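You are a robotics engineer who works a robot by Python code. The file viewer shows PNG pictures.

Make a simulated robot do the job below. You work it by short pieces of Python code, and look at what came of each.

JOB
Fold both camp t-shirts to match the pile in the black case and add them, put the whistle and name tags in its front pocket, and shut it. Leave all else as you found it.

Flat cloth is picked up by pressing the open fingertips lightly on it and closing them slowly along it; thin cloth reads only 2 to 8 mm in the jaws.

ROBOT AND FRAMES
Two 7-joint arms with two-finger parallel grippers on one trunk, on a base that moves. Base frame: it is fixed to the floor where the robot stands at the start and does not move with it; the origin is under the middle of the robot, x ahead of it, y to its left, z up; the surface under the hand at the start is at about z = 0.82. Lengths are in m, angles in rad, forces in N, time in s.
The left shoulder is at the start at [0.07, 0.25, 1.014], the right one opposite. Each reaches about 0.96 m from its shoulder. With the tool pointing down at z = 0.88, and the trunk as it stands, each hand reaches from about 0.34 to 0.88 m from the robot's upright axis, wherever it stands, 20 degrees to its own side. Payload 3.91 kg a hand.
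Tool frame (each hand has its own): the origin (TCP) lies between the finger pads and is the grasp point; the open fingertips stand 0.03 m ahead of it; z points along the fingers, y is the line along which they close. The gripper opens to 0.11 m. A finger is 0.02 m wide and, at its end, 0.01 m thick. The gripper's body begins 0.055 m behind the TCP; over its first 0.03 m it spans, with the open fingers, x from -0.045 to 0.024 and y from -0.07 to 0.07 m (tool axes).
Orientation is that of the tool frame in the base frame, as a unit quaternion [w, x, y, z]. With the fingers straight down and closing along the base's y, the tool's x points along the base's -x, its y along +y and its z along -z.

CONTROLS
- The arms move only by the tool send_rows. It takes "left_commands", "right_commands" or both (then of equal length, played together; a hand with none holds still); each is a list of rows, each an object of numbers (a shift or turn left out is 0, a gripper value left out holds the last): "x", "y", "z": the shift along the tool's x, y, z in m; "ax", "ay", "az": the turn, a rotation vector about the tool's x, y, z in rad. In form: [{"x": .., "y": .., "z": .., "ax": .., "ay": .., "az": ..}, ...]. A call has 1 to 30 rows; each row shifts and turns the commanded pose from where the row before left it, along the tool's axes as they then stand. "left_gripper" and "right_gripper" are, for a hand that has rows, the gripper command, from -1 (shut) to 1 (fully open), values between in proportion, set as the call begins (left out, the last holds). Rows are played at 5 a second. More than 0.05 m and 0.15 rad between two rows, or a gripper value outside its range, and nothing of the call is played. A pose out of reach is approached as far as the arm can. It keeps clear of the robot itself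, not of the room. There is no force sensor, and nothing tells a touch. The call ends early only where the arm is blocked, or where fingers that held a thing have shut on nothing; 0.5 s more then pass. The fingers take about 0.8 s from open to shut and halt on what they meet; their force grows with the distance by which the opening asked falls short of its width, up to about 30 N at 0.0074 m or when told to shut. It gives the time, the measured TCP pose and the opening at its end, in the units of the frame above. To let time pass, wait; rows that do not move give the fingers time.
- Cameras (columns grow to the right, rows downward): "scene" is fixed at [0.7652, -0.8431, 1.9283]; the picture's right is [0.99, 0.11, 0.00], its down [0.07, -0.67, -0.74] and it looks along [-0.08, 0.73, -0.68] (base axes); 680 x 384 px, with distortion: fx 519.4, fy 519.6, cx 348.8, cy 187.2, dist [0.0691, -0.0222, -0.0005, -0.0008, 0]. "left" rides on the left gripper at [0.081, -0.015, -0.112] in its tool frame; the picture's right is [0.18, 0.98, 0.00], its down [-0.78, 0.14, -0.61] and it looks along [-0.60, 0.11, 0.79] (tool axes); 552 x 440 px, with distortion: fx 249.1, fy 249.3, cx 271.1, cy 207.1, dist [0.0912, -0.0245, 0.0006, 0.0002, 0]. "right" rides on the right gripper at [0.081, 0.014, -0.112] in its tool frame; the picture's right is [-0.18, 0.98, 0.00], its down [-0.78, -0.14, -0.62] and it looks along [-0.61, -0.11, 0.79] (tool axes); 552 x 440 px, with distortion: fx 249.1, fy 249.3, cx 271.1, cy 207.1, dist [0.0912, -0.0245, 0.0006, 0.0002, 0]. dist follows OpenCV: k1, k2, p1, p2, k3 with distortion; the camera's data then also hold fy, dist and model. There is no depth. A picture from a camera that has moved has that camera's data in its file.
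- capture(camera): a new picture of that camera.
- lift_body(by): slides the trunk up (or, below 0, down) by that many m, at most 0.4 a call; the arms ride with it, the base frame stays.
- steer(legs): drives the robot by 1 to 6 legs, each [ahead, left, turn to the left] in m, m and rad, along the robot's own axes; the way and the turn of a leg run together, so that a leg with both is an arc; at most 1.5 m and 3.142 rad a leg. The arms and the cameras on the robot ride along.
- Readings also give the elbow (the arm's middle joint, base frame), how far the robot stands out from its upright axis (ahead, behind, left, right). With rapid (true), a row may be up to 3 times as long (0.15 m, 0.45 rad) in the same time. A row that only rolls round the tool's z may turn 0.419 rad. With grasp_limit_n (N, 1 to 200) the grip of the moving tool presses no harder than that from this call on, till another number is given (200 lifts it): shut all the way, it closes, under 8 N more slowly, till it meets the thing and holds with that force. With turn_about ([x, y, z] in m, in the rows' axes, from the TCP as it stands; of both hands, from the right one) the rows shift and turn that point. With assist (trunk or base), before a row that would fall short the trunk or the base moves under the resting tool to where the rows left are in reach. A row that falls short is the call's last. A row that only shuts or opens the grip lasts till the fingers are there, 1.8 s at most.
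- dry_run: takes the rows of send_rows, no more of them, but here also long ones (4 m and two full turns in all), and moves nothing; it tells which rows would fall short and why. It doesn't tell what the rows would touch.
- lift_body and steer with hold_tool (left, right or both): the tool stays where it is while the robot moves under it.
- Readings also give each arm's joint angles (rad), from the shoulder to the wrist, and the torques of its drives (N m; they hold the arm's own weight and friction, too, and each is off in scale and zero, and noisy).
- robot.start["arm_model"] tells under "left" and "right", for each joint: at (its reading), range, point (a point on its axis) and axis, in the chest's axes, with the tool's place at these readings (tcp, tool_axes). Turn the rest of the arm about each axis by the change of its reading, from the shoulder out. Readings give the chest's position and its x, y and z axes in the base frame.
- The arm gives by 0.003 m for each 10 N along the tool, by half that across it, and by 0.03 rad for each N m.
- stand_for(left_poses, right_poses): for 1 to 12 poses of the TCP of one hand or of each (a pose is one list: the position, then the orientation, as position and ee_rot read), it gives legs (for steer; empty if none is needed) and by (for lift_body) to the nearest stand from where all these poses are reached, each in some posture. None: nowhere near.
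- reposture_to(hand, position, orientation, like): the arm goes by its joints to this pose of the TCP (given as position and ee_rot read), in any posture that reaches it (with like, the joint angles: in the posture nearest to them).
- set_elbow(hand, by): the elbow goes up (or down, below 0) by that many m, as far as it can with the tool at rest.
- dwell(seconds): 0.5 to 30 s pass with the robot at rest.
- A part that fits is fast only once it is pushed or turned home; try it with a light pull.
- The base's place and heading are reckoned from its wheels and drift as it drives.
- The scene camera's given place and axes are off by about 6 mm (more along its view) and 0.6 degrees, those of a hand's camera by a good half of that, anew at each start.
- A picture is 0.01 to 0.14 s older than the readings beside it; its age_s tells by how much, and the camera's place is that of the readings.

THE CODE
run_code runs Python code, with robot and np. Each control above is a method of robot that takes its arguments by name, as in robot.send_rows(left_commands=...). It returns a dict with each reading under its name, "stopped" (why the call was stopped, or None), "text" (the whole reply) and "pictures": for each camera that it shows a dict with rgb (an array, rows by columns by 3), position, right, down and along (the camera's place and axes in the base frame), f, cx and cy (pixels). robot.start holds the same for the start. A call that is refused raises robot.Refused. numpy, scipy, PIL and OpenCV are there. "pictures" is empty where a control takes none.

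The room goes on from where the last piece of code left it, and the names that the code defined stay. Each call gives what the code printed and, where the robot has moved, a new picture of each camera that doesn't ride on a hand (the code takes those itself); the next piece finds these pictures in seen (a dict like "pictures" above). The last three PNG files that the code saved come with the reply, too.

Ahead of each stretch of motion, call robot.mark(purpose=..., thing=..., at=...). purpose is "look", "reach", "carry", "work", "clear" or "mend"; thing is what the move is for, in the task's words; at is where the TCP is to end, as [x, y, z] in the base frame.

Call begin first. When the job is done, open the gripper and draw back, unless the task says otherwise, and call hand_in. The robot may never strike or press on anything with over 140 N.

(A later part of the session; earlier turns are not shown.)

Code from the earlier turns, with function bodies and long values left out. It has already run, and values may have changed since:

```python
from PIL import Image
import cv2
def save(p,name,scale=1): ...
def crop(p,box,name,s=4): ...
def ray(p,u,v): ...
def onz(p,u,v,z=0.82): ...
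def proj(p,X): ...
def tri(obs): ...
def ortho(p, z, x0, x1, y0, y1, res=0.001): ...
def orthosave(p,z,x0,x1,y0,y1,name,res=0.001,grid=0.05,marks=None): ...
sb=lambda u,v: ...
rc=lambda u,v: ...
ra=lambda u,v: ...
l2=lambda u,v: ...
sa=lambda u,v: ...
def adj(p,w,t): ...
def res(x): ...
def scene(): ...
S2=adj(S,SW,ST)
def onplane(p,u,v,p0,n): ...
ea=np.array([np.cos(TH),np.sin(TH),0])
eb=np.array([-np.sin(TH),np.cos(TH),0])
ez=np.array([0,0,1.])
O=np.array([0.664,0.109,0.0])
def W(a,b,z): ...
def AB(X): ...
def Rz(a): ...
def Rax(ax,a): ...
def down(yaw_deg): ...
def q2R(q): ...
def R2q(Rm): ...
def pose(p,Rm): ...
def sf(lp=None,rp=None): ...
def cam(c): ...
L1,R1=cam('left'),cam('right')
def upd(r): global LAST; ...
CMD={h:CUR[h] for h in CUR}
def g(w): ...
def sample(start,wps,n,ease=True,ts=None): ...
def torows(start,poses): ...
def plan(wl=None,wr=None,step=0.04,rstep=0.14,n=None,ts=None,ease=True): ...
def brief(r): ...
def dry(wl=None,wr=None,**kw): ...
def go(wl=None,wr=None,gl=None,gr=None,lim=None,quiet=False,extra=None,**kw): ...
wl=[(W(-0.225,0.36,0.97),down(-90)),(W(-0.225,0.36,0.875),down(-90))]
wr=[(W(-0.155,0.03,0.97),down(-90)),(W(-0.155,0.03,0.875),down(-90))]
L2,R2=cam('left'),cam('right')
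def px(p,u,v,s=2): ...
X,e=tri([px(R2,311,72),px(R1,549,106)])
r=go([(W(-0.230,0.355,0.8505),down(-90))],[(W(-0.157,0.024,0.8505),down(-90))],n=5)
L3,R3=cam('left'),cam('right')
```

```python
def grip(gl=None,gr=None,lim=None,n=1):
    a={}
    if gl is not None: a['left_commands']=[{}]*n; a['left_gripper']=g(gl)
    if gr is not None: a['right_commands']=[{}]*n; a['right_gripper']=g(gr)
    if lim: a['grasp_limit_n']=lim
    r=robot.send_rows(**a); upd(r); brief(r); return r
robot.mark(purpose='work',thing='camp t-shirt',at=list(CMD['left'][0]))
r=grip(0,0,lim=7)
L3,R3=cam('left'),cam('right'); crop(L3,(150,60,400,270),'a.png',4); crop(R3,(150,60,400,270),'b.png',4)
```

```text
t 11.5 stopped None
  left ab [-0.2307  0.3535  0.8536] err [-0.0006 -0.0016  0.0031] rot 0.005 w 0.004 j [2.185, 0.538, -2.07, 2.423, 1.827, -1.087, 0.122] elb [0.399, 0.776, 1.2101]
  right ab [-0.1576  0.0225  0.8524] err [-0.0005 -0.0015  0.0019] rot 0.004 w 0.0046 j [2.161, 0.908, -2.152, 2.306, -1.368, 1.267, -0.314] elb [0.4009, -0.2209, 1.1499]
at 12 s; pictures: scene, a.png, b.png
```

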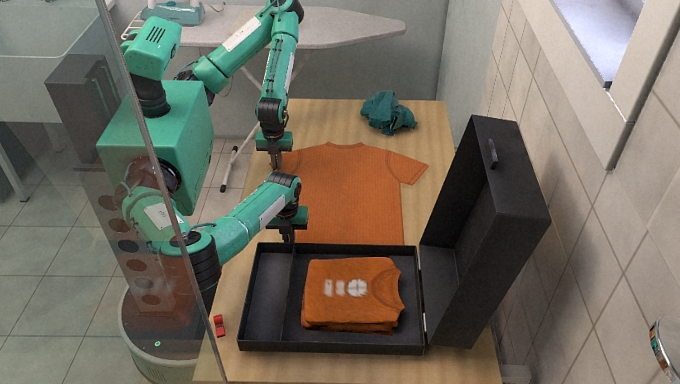

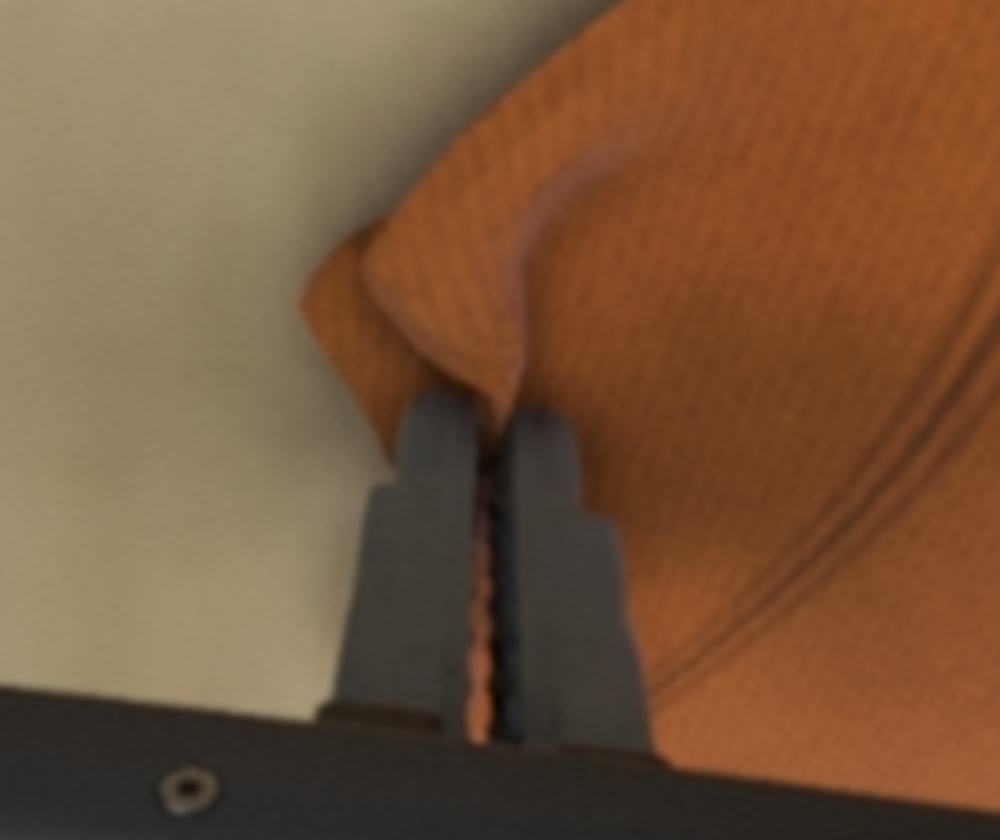

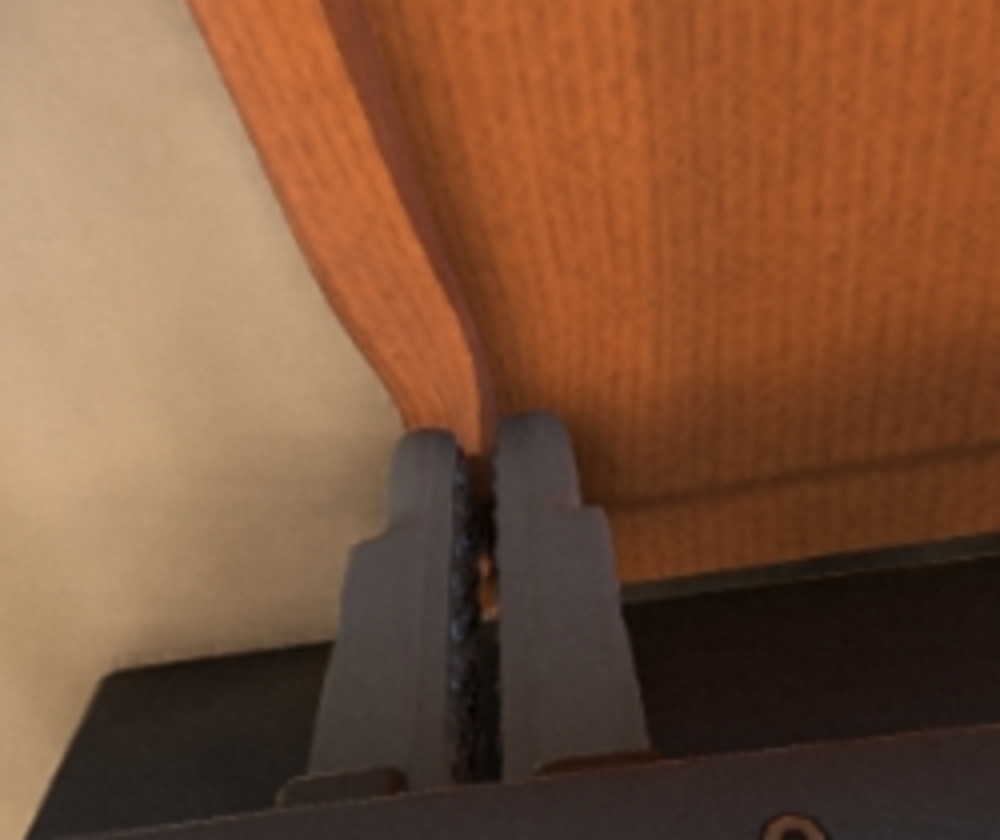

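```python
ZT=0.820
def TP(a,b,h,yaw=-90,tilt=0,roll=0):
    Rm=Rax(ea,np.radians(roll))@Rax(eb,np.radians(tilt))@down(yaw)
    return (W(a,b,ZT+h)-0.03*Rm[:,2],Rm)
def orthoAB(p,z,a0,a1,b0,b1,name,res=0.0007,grid=0.05,marks=None,lines=None):
    As=np.arange(a1,a0,-res); Bs=np.arange(b1,b0,-res)
    AA,BB=np.meshgrid(As,Bs,indexing='ij')
    pts=O+AA.reshape(-1,1)*ea+BB.reshape(-1,1)*eb+z*ez
    uv=proj(p,pts).reshape(AA.shape+(2,)).astype(np.float32)
    c=pts-p['position']; dep=(c@p['along']); bad=(dep<0.02)|(np.hypot(c@p['right'],c@p['down'])>1.6*dep)
    uv[bad.reshape(AA.shape)]=-10
    img=cv2.remap(p['rgb'],uv[...,0],uv[...,1],cv2.INTER_CUBIC); ov=img.copy()
    for x in np.arange(np.ceil(a0/grid)*grid,a1,grid):
        r=int(round((a1-x)/res)); cv2.line(ov,(0,r),(img.shape[1],r),(255,255,255),1)
        for im in(img,ov): cv2.putText(im,'%.2f'%x,(2,r-2),0,0.45,(255,255,0),1)
    for y in np.arange(np.ceil(b0/grid)*grid,b1,grid):
        c=int(round((b1-y)/res)); cv2.line(ov,(c,0),(c,img.shape[0]),(255,255,255),1)
        for im in(img,ov): cv2.putText(im,'%.2f'%y,(c+1,12),0,0.45,(255,255,0),1)
    img=cv2.addWeighted(img,0.75,ov,0.25,0)
    for m in marks or []: cv2.circle(img,(int(round((b1-m[1])/res)),int(round((a1-m[0])/res))),4,(0,255,0),1)
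    Image.fromarray(img).save(name)
wl=[TP(-0.222,0.355,0.035,tilt=0),TP(-0.185,0.355,0.08,tilt=6),TP(-0.115,0.355,0.10,tilt=15),TP(-0.045,0.355,0.07,tilt=25),TP(-0.008,0.355,0.022,tilt=30)]
wr=[TP(-0.155,0.024,0.016,tilt=0),TP(-0.14,0.024,0.034,tilt=5),TP(-0.113,0.024,0.042,tilt=11),TP(-0.088,0.024,0.033,tilt=18),TP(-0.074,0.024,0.018,tilt=22)]
ts=np.array([1,2,3,4,5.])
dry(wl,wr,n=16,ts=ts)
```

```text
16 rows: every row is in reach
at 12 s; pictures: scene
```

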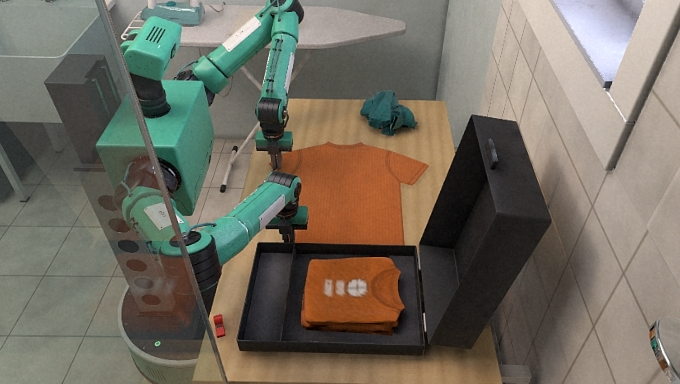

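```python
robot.mark(purpose='work',thing='camp t-shirt',at=list(wl[-1][0]))
r=go(wl,wr,n=16,ts=ts,lim=25,gl=0,gr=0)
def views(z=0.823):
    global Sx,Lx,Rx
    Sx,Lx,Rx=cam('scene'),cam('left'),cam('right')
    orthoAB(Sx,z,-0.33,0.33,-0.35,0.65,'c.png')
    save(Lx,'a.png',2); save(Rx,'b.png',2)
views()
```

```text
t 15.3 stopped None
  left ab [0.0063 0.3535 0.8687] err [-0.0006 -0.0016  0.0007] rot 0.004 w 0.0033 j [1.876, 0.377, -2.007, 1.379, 2.323, -1.655, -0.702] elb [0.4731, 0.7222, 1.1198]
  right ab [-0.0637  0.0229  0.8668] err [-0.0008 -0.0012  0.001 ] rot 0.005 w 0.0036 j [2.025, 0.717, -2.103, 1.792, -0.977, 1.522, -0.684] elb [0.4598, -0.162, 1.1421]
at 15 s; pictures: scene, c.png, a.png, b.png
```

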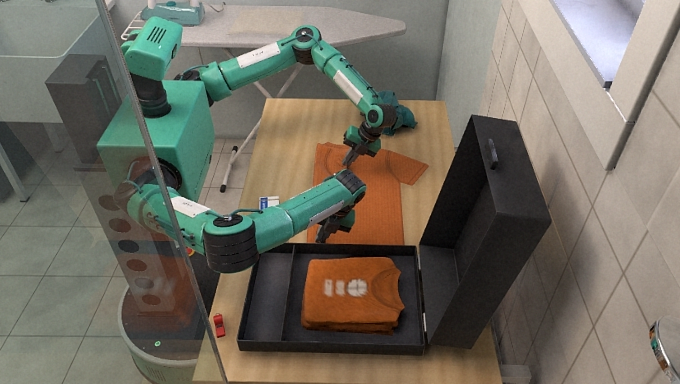

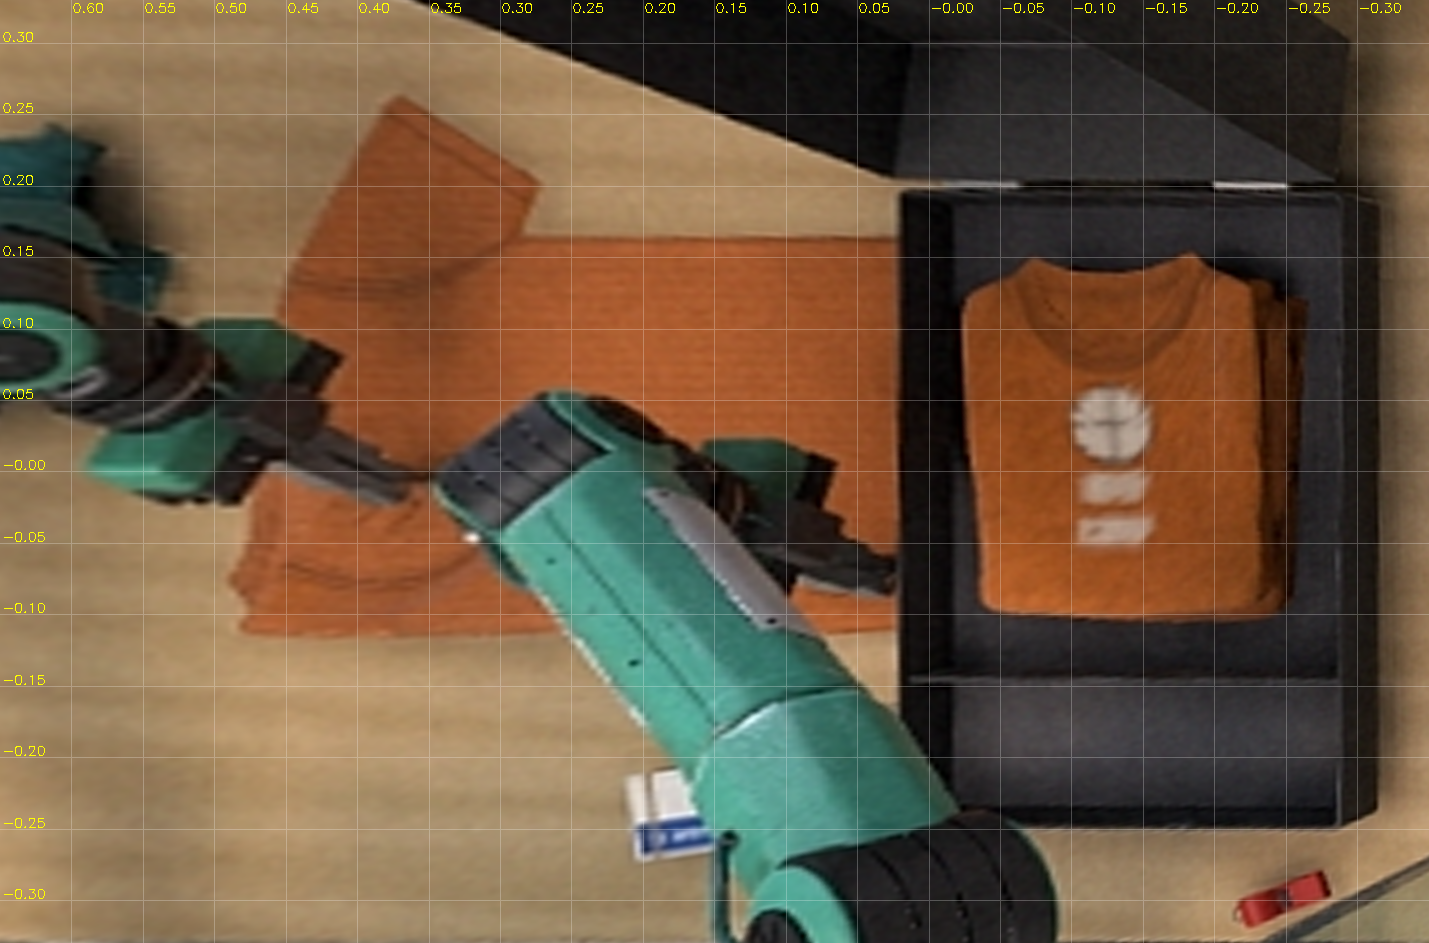

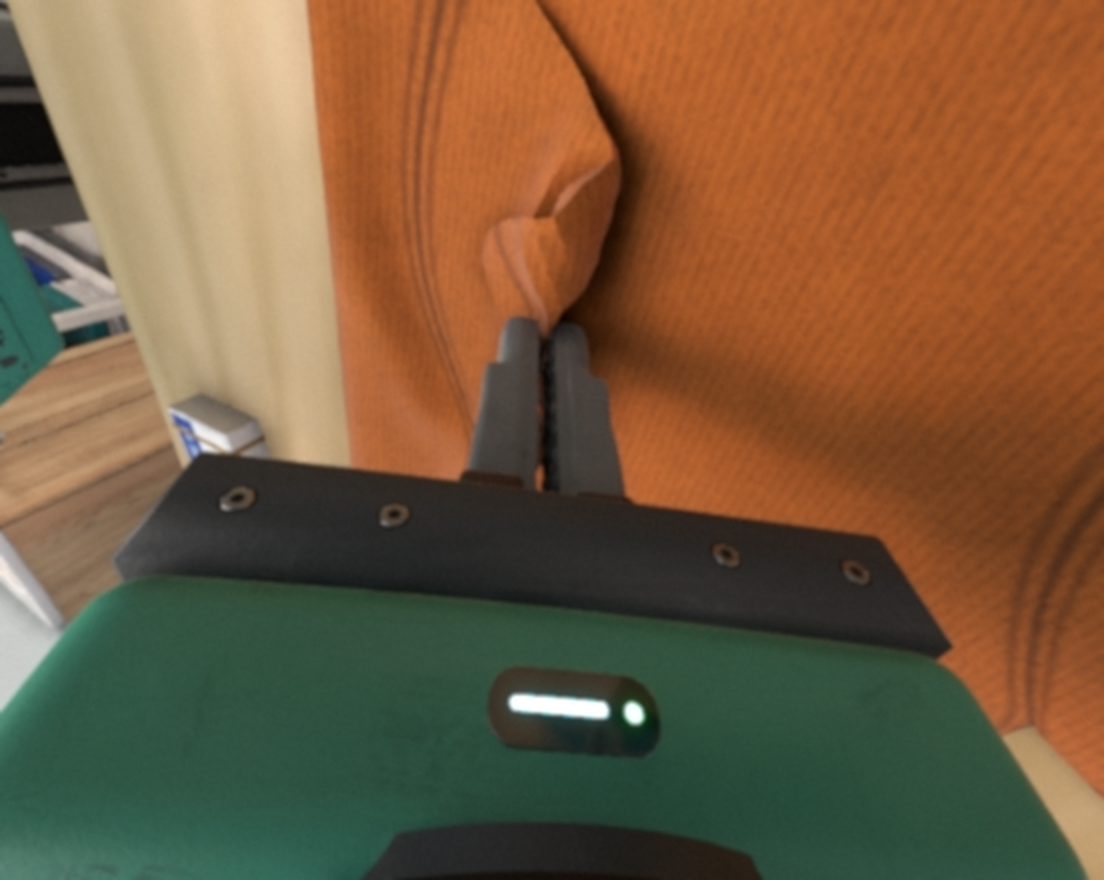

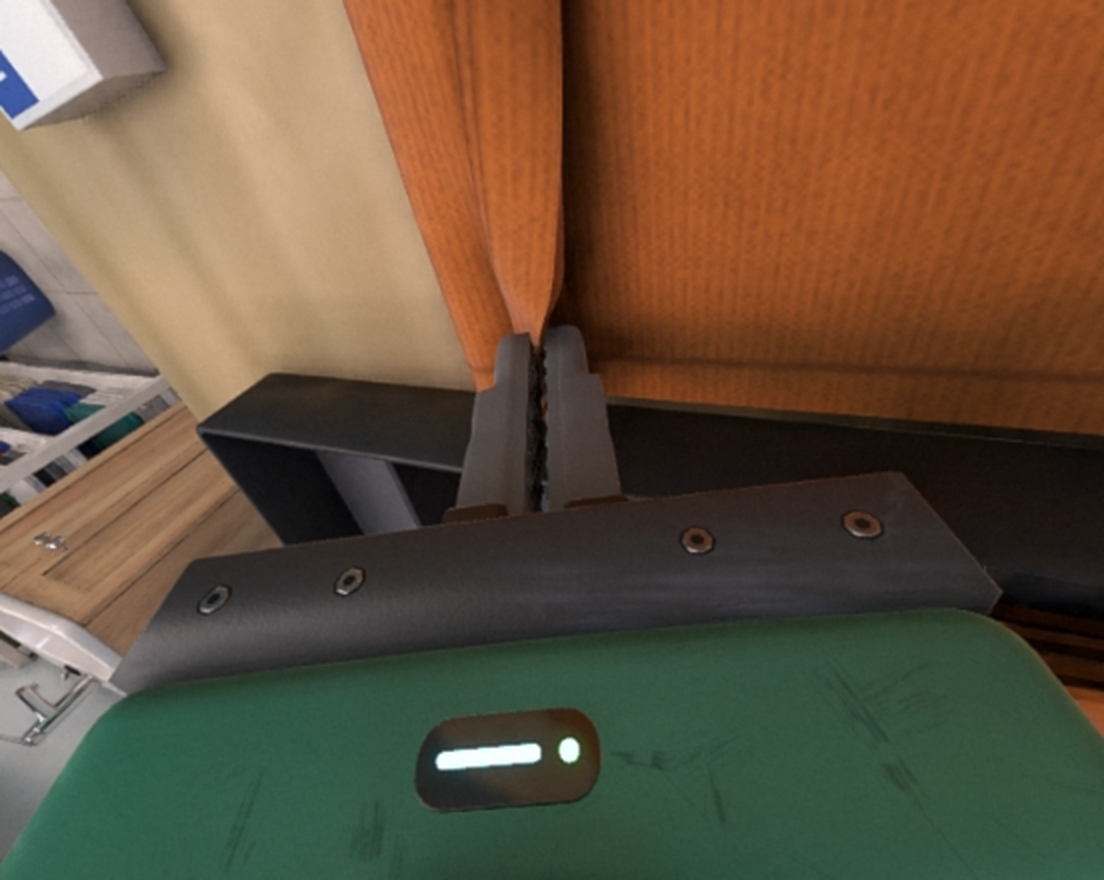

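```python
robot.mark(purpose='clear',thing='camp t-shirt',at=list(TP(0.1,0.355,0.08)[0]))
wl=[TP(-0.006,0.355,0.023,tilt=30),TP(0.03,0.355,0.022,tilt=25),TP(0.065,0.355,0.03,tilt=15),TP(0.11,0.355,0.08,tilt=0)]
wr=[TP(-0.072,0.024,0.019,tilt=22),TP(-0.045,0.024,0.018,tilt=18),TP(-0.015,0.026,0.025,tilt=10),TP(0.05,0.04,0.08,tilt=0)]
r=go(wl,wr,gl=0.032,gr=0.03,n=12,ts=np.array([1.3,2.3,3.1,4.2]),ease=False)
views()
```

```text
t 19.0 stopped None
  left ab [0.1083 0.3543 0.9304] err [-0.0016 -0.0008  0.0004] rot 0.005 w 0.0323 j [2.005, 0.349, -2.009, 1.307, 2.037, -1.428, -0.73] elb [0.4611, 0.7111, 1.1668]
  right ab [0.0499 0.0394 0.931 ] err [-0.     -0.0006  0.001 ] rot 0.002 w 0.0304 j [2.087, 0.618, -2.046, 1.597, -1.159, 1.417, -0.73] elb [0.4691, -0.1279, 1.1731]
at 19 s; pictures: scene, c.png, a.png, b.png
```

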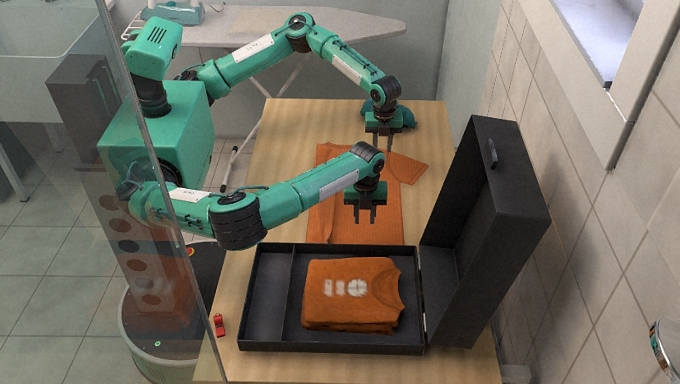

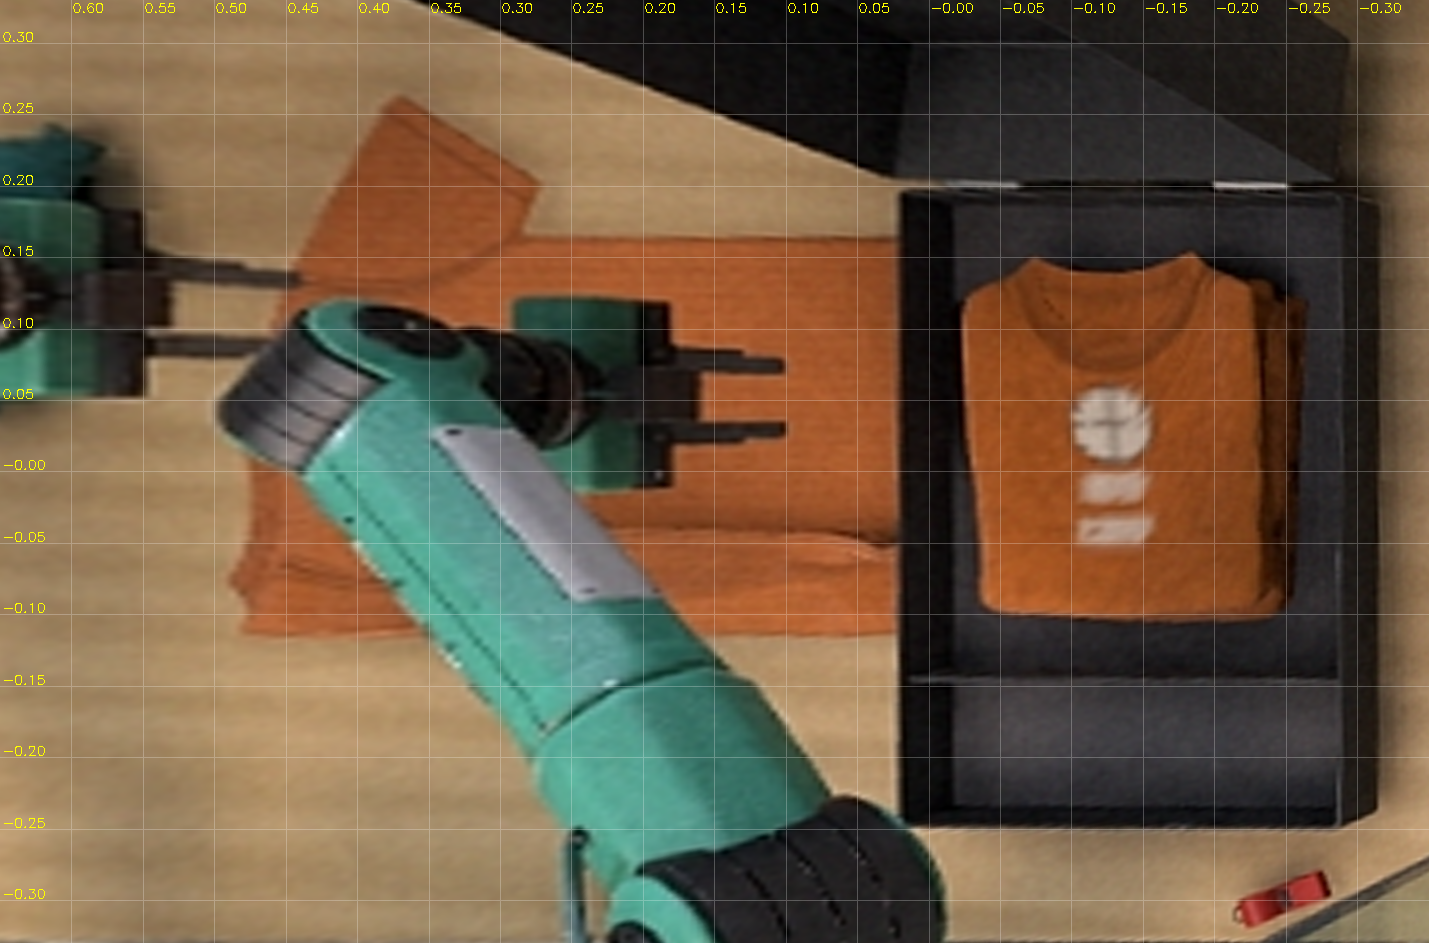

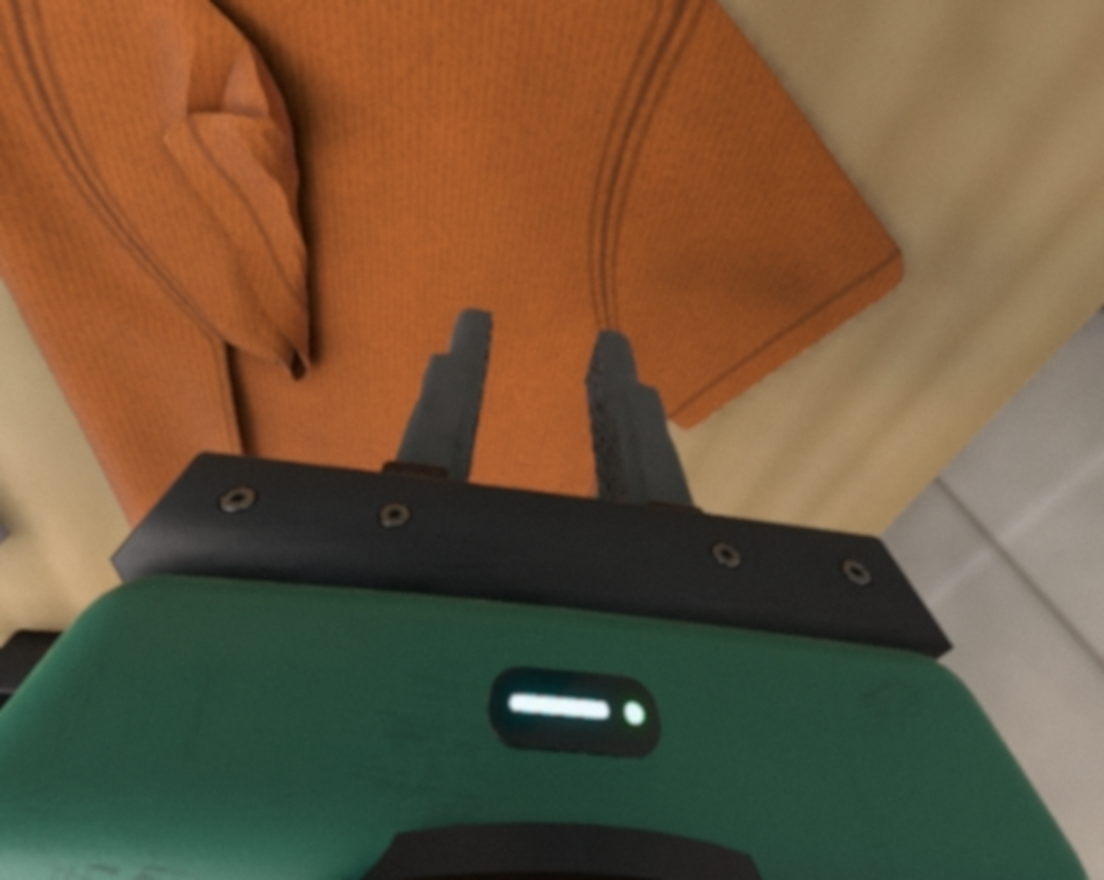

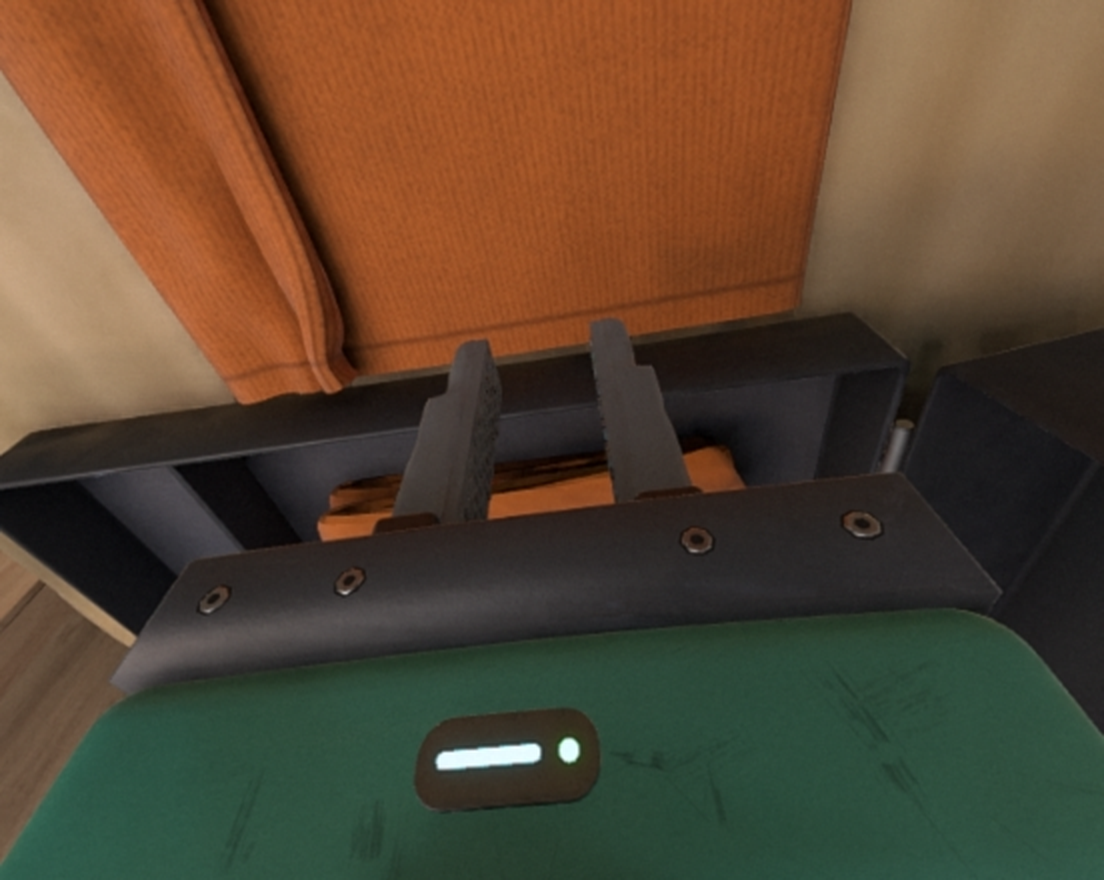

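```python
for nm,o in [('far hem corner',px(Rx,799,308)),('far side',px(Rx,851,3)),('near fold hem',px(Rx,243,404)),('near fold',px(Rx,2,72)),('flap edge',px(Rx,358,375)),('sleeve top',px(Lx,903,272)),('sleeve top seam',px(Lx,899,249)),('sleeve low',px(Lx,688,428)),('near fold L',px(Lx,128,525)),('near fold L',px(Lx,2,275))]:
    print(nm,AB(onz(*o,0.823)))
print('lid corner',AB(onz(*px(Rx,938,368),0.866)),'case corner top',AB(onz(*px(Rx,907,362),0.864)),'bottom',AB(onz(*px(Rx,851,313),0.82)))
wl=[TP(0.228,0.365,0.035),TP(0.230,0.365,0.0)]
wr=[TP(0.138,0.04,0.035),TP(0.138,0.04,0.0)]
dry(wl,wr)
```

```text
far hem corner [ 0.163  -0.0069  0.823 ]
far side [0.1629 0.102  0.823 ]
near fold hem [-0.1233 -0.0132  0.823 ]
near fold [-0.1242  0.1327  0.823 ]
flap edge [-0.0565 -0.0058  0.823 ]
sleeve top [0.2652 0.3756 0.823 ]
sleeve top seam [0.2573 0.3845 0.823 ]
sleeve low [0.2063 0.2741 0.823 ]
near fold L [-0.1191  0.1328  0.823 ]
near fold L [-0.1207  0.3007  0.823 ]
lid corner [ 0.2    -0.0195  0.866 ] case corner top [ 0.1891 -0.0158  0.864 ] bottom [ 0.1881 -0.0159  0.82  ]
6 rows: every row is in reach
at 19 s; pictures: scene
```

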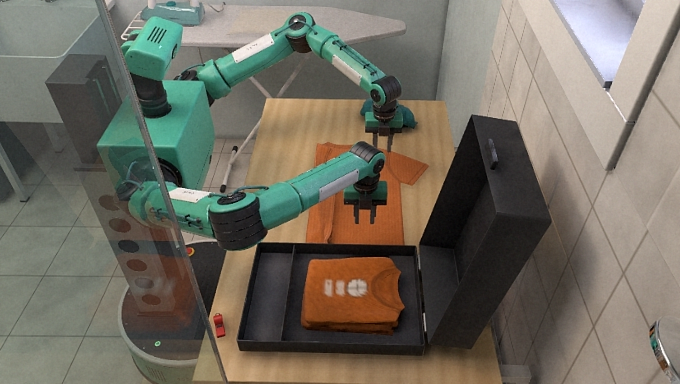

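```python
wl=[TP(0.222,0.365,0.03),TP(0.230,0.365,0.012),TP(0.230,0.365,0.0005)]
wr=[TP(0.133,0.036,0.03),TP(0.139,0.036,0.012),TP(0.139,0.036,0.0)]
robot.mark(purpose='reach',thing='camp t-shirt',at=list(wl[-1][0]))
r=go(wl,wr,gl=0.036,gr=0.034,n=11,ts=np.array([5,7.5,10.]),ease=False)
L3,R3=cam('left'),cam('right'); save(L3,'a.png',2); save(R3,'b.png',2)
print(r['left_joint torques'],r['right_joint torques'])
```

```text
t 21.7 stopped None
  left ab [0.2287 0.3641 0.8544] err [-0.0013 -0.001   0.0039] rot 0.005 w 0.0363 j [1.754, 0.103, -2.03, 0.646, 2.028, -1.459, -1.087] elb [0.512, 0.6169, 1.0792]
  right ab [0.138  0.0349 0.8517] err [-0.0009 -0.0012  0.0017] rot 0.003 w 0.0347 j [1.892, 0.482, -2.066, 1.271, -1.192, 1.34, -0.902] elb [0.516, -0.0779, 1.1211]
[24.36, 1.29, 4.34, -3.29, -0.28, -0.41, -0.05] [25.06, -2.5, 8.68, -3.67, 0.08, 0.1, -0.12]
at 22 s; pictures: scene, a.png, b.png
```

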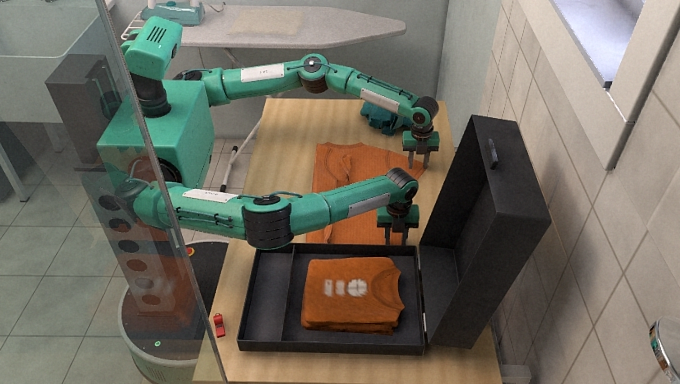

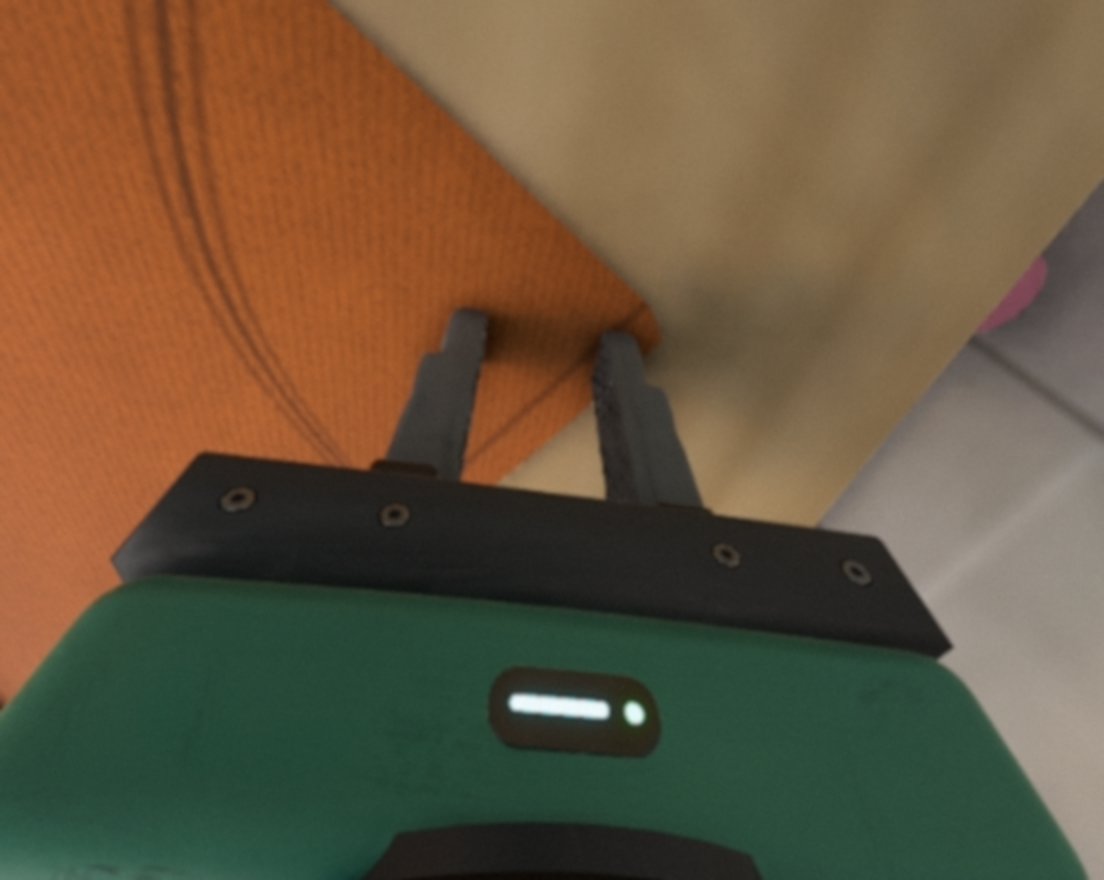

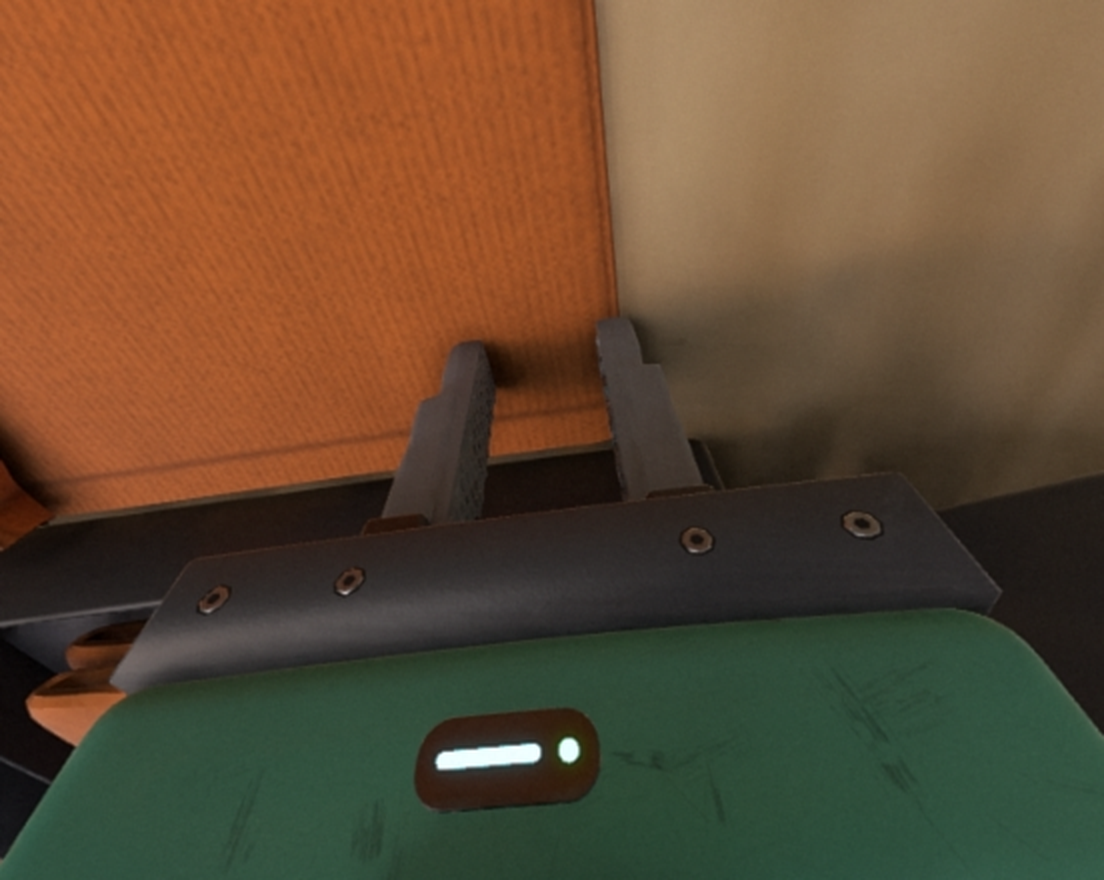

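```python
robot.mark(purpose='work',thing='camp t-shirt',at=list(CMD['left'][0]))
r=grip(0,0,lim=7)
views()
```

```text
t 24.6 stopped None
  left ab [0.2286 0.3645 0.8544] err [-0.0014 -0.0006  0.0039] rot 0.005 w 0.003 j [1.754, 0.11, -2.023, 0.654, 2.026, -1.454, -1.084] elb [0.5119, 0.62, 1.0788]
  right ab [0.1378 0.0354 0.8519] err [-0.0011 -0.0007  0.0019] rot 0.003 w 0.005 j [1.892, 0.482, -2.063, 1.267, -1.19, 1.346, -0.902] elb [0.5159, -0.077, 1.1201]
at 25 s; pictures: scene, c.png, a.png, b.png
```

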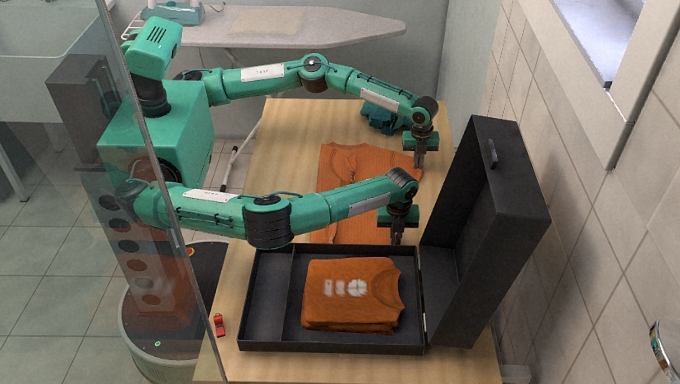

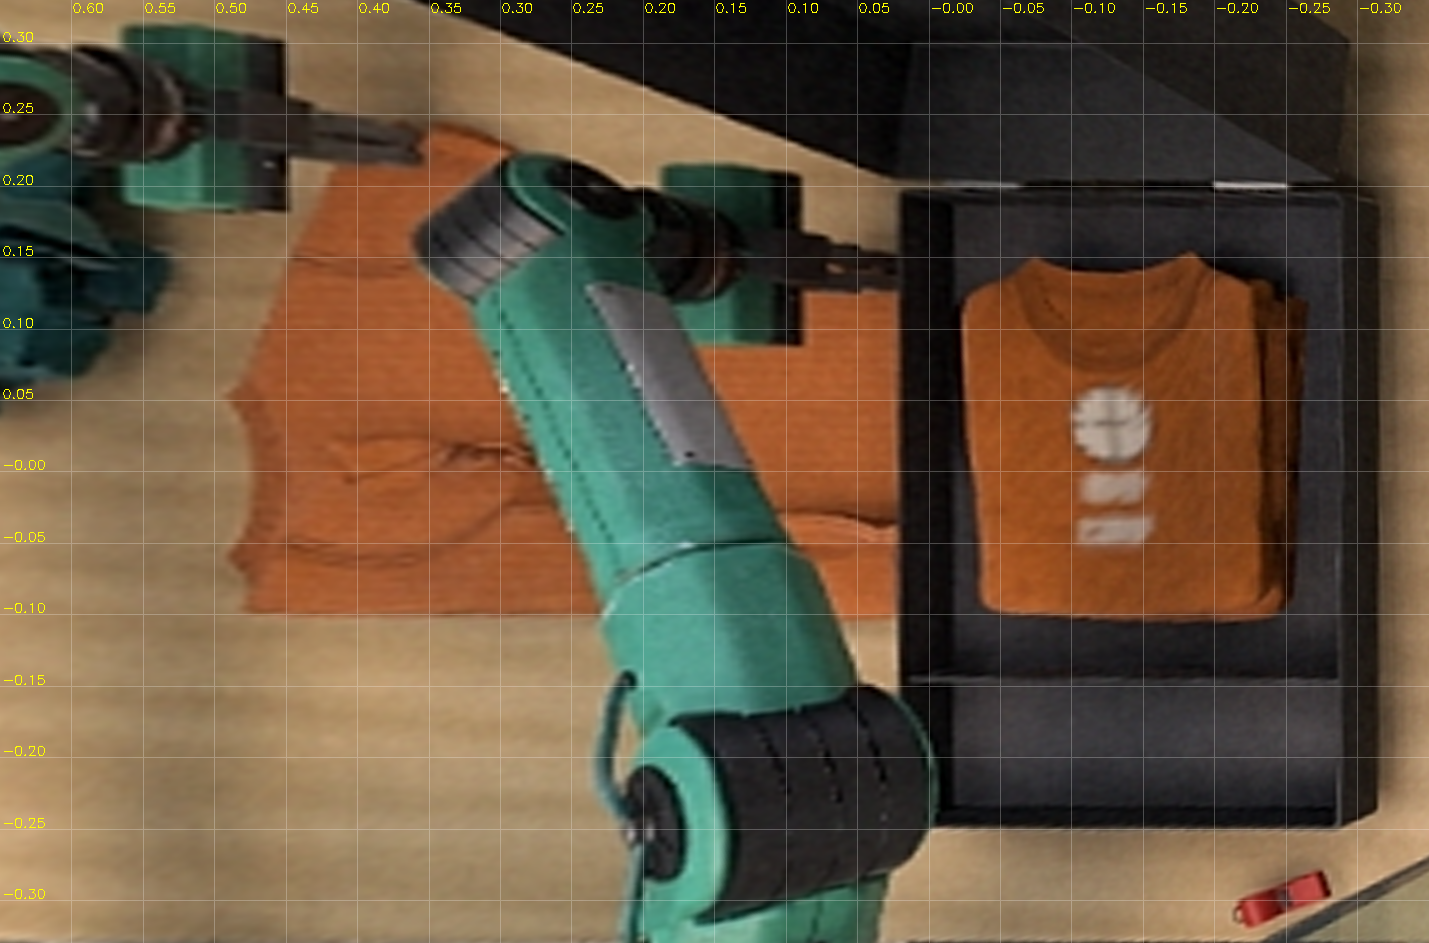

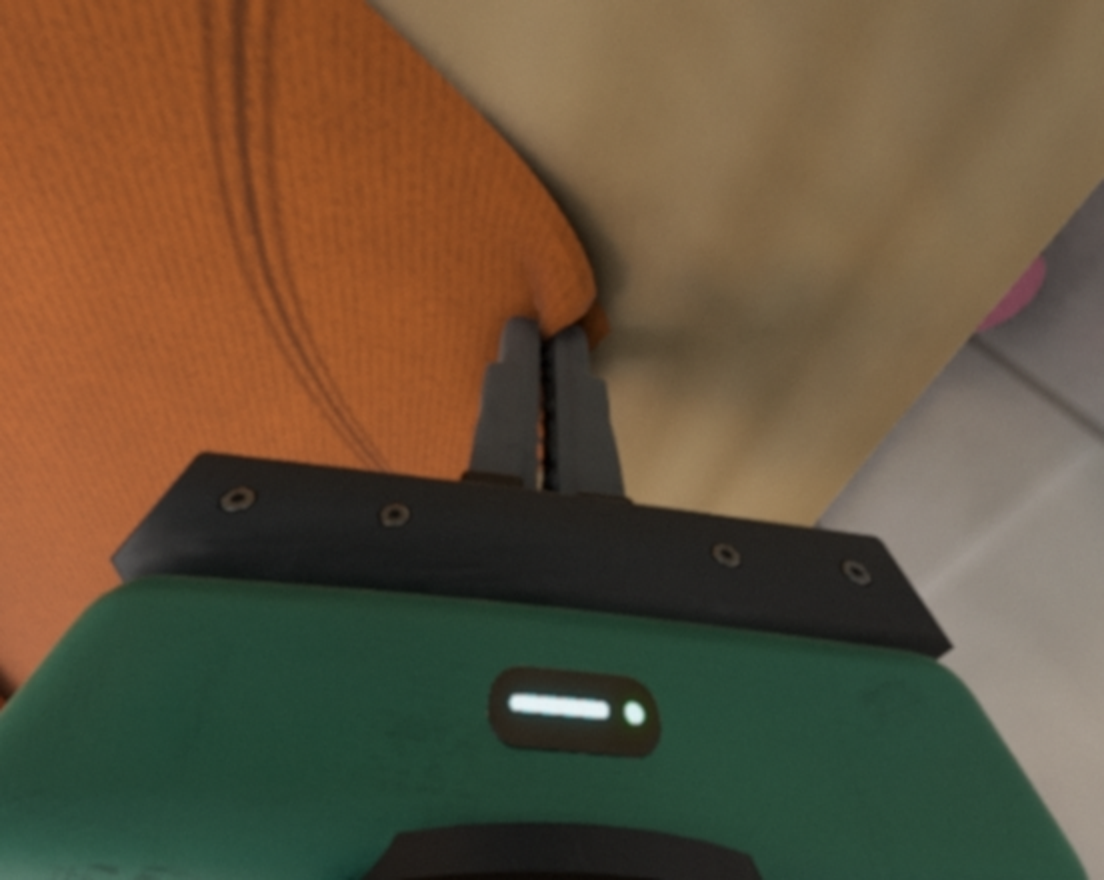

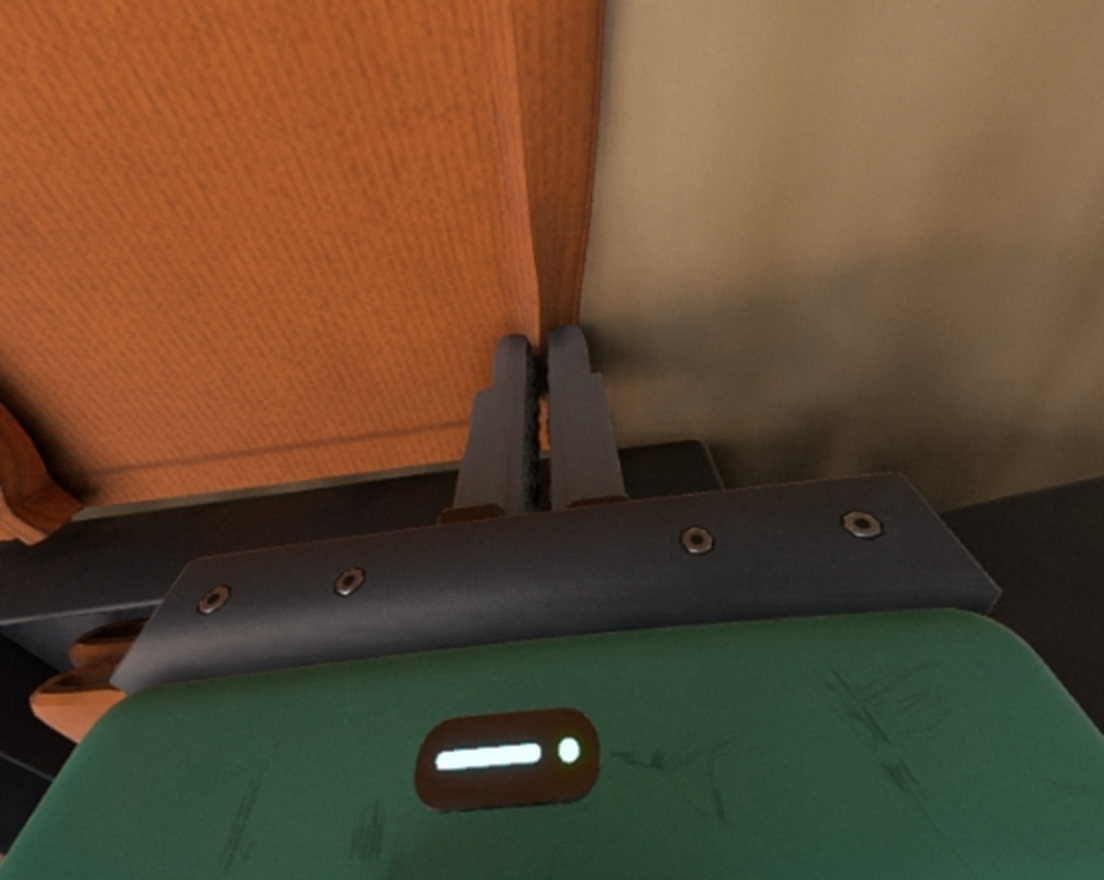

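```python
wl=[TP(0.220,0.365,0.04,tilt=0),TP(0.175,0.365,0.092,tilt=-7),TP(0.095,0.365,0.115,tilt=-17),TP(0.01,0.365,0.082,tilt=-28),TP(-0.040,0.365,0.028,tilt=-35)]
wr=[TP(0.136,0.036,0.017,tilt=0),TP(0.120,0.036,0.036,tilt=-6),TP(0.092,0.036,0.044,tilt=-14),TP(0.064,0.036,0.034,tilt=-23),TP(0.049,0.036,0.019,tilt=-30)]
robot.mark(purpose='work',thing='camp t-shirt',at=list(wl[-1][0]))
r=go(wl,wr,n=17,ts=ts,lim=25,gl=0,gr=0)
views()
```

```text
t 28.5 stopped None
  left ab [-0.0594  0.364   0.8739] err [-0.0021 -0.0012  0.0013] rot 0.002 w 0.003 j [2.234, 0.511, -2.231, 2.278, 1.161, -1.073, 0.291] elb [0.3951, 0.768, 1.2241]
  right ab [0.0337 0.0359 0.8663] err [-0.0003 -0.0002  0.0013] rot 0.008 w 0.0036 j [2.073, 0.764, -2.145, 2.014, -1.862, 1.045, -0.243] elb [0.444, -0.1781, 1.1489]
at 29 s; pictures: scene, c.png, a.png, b.png
```

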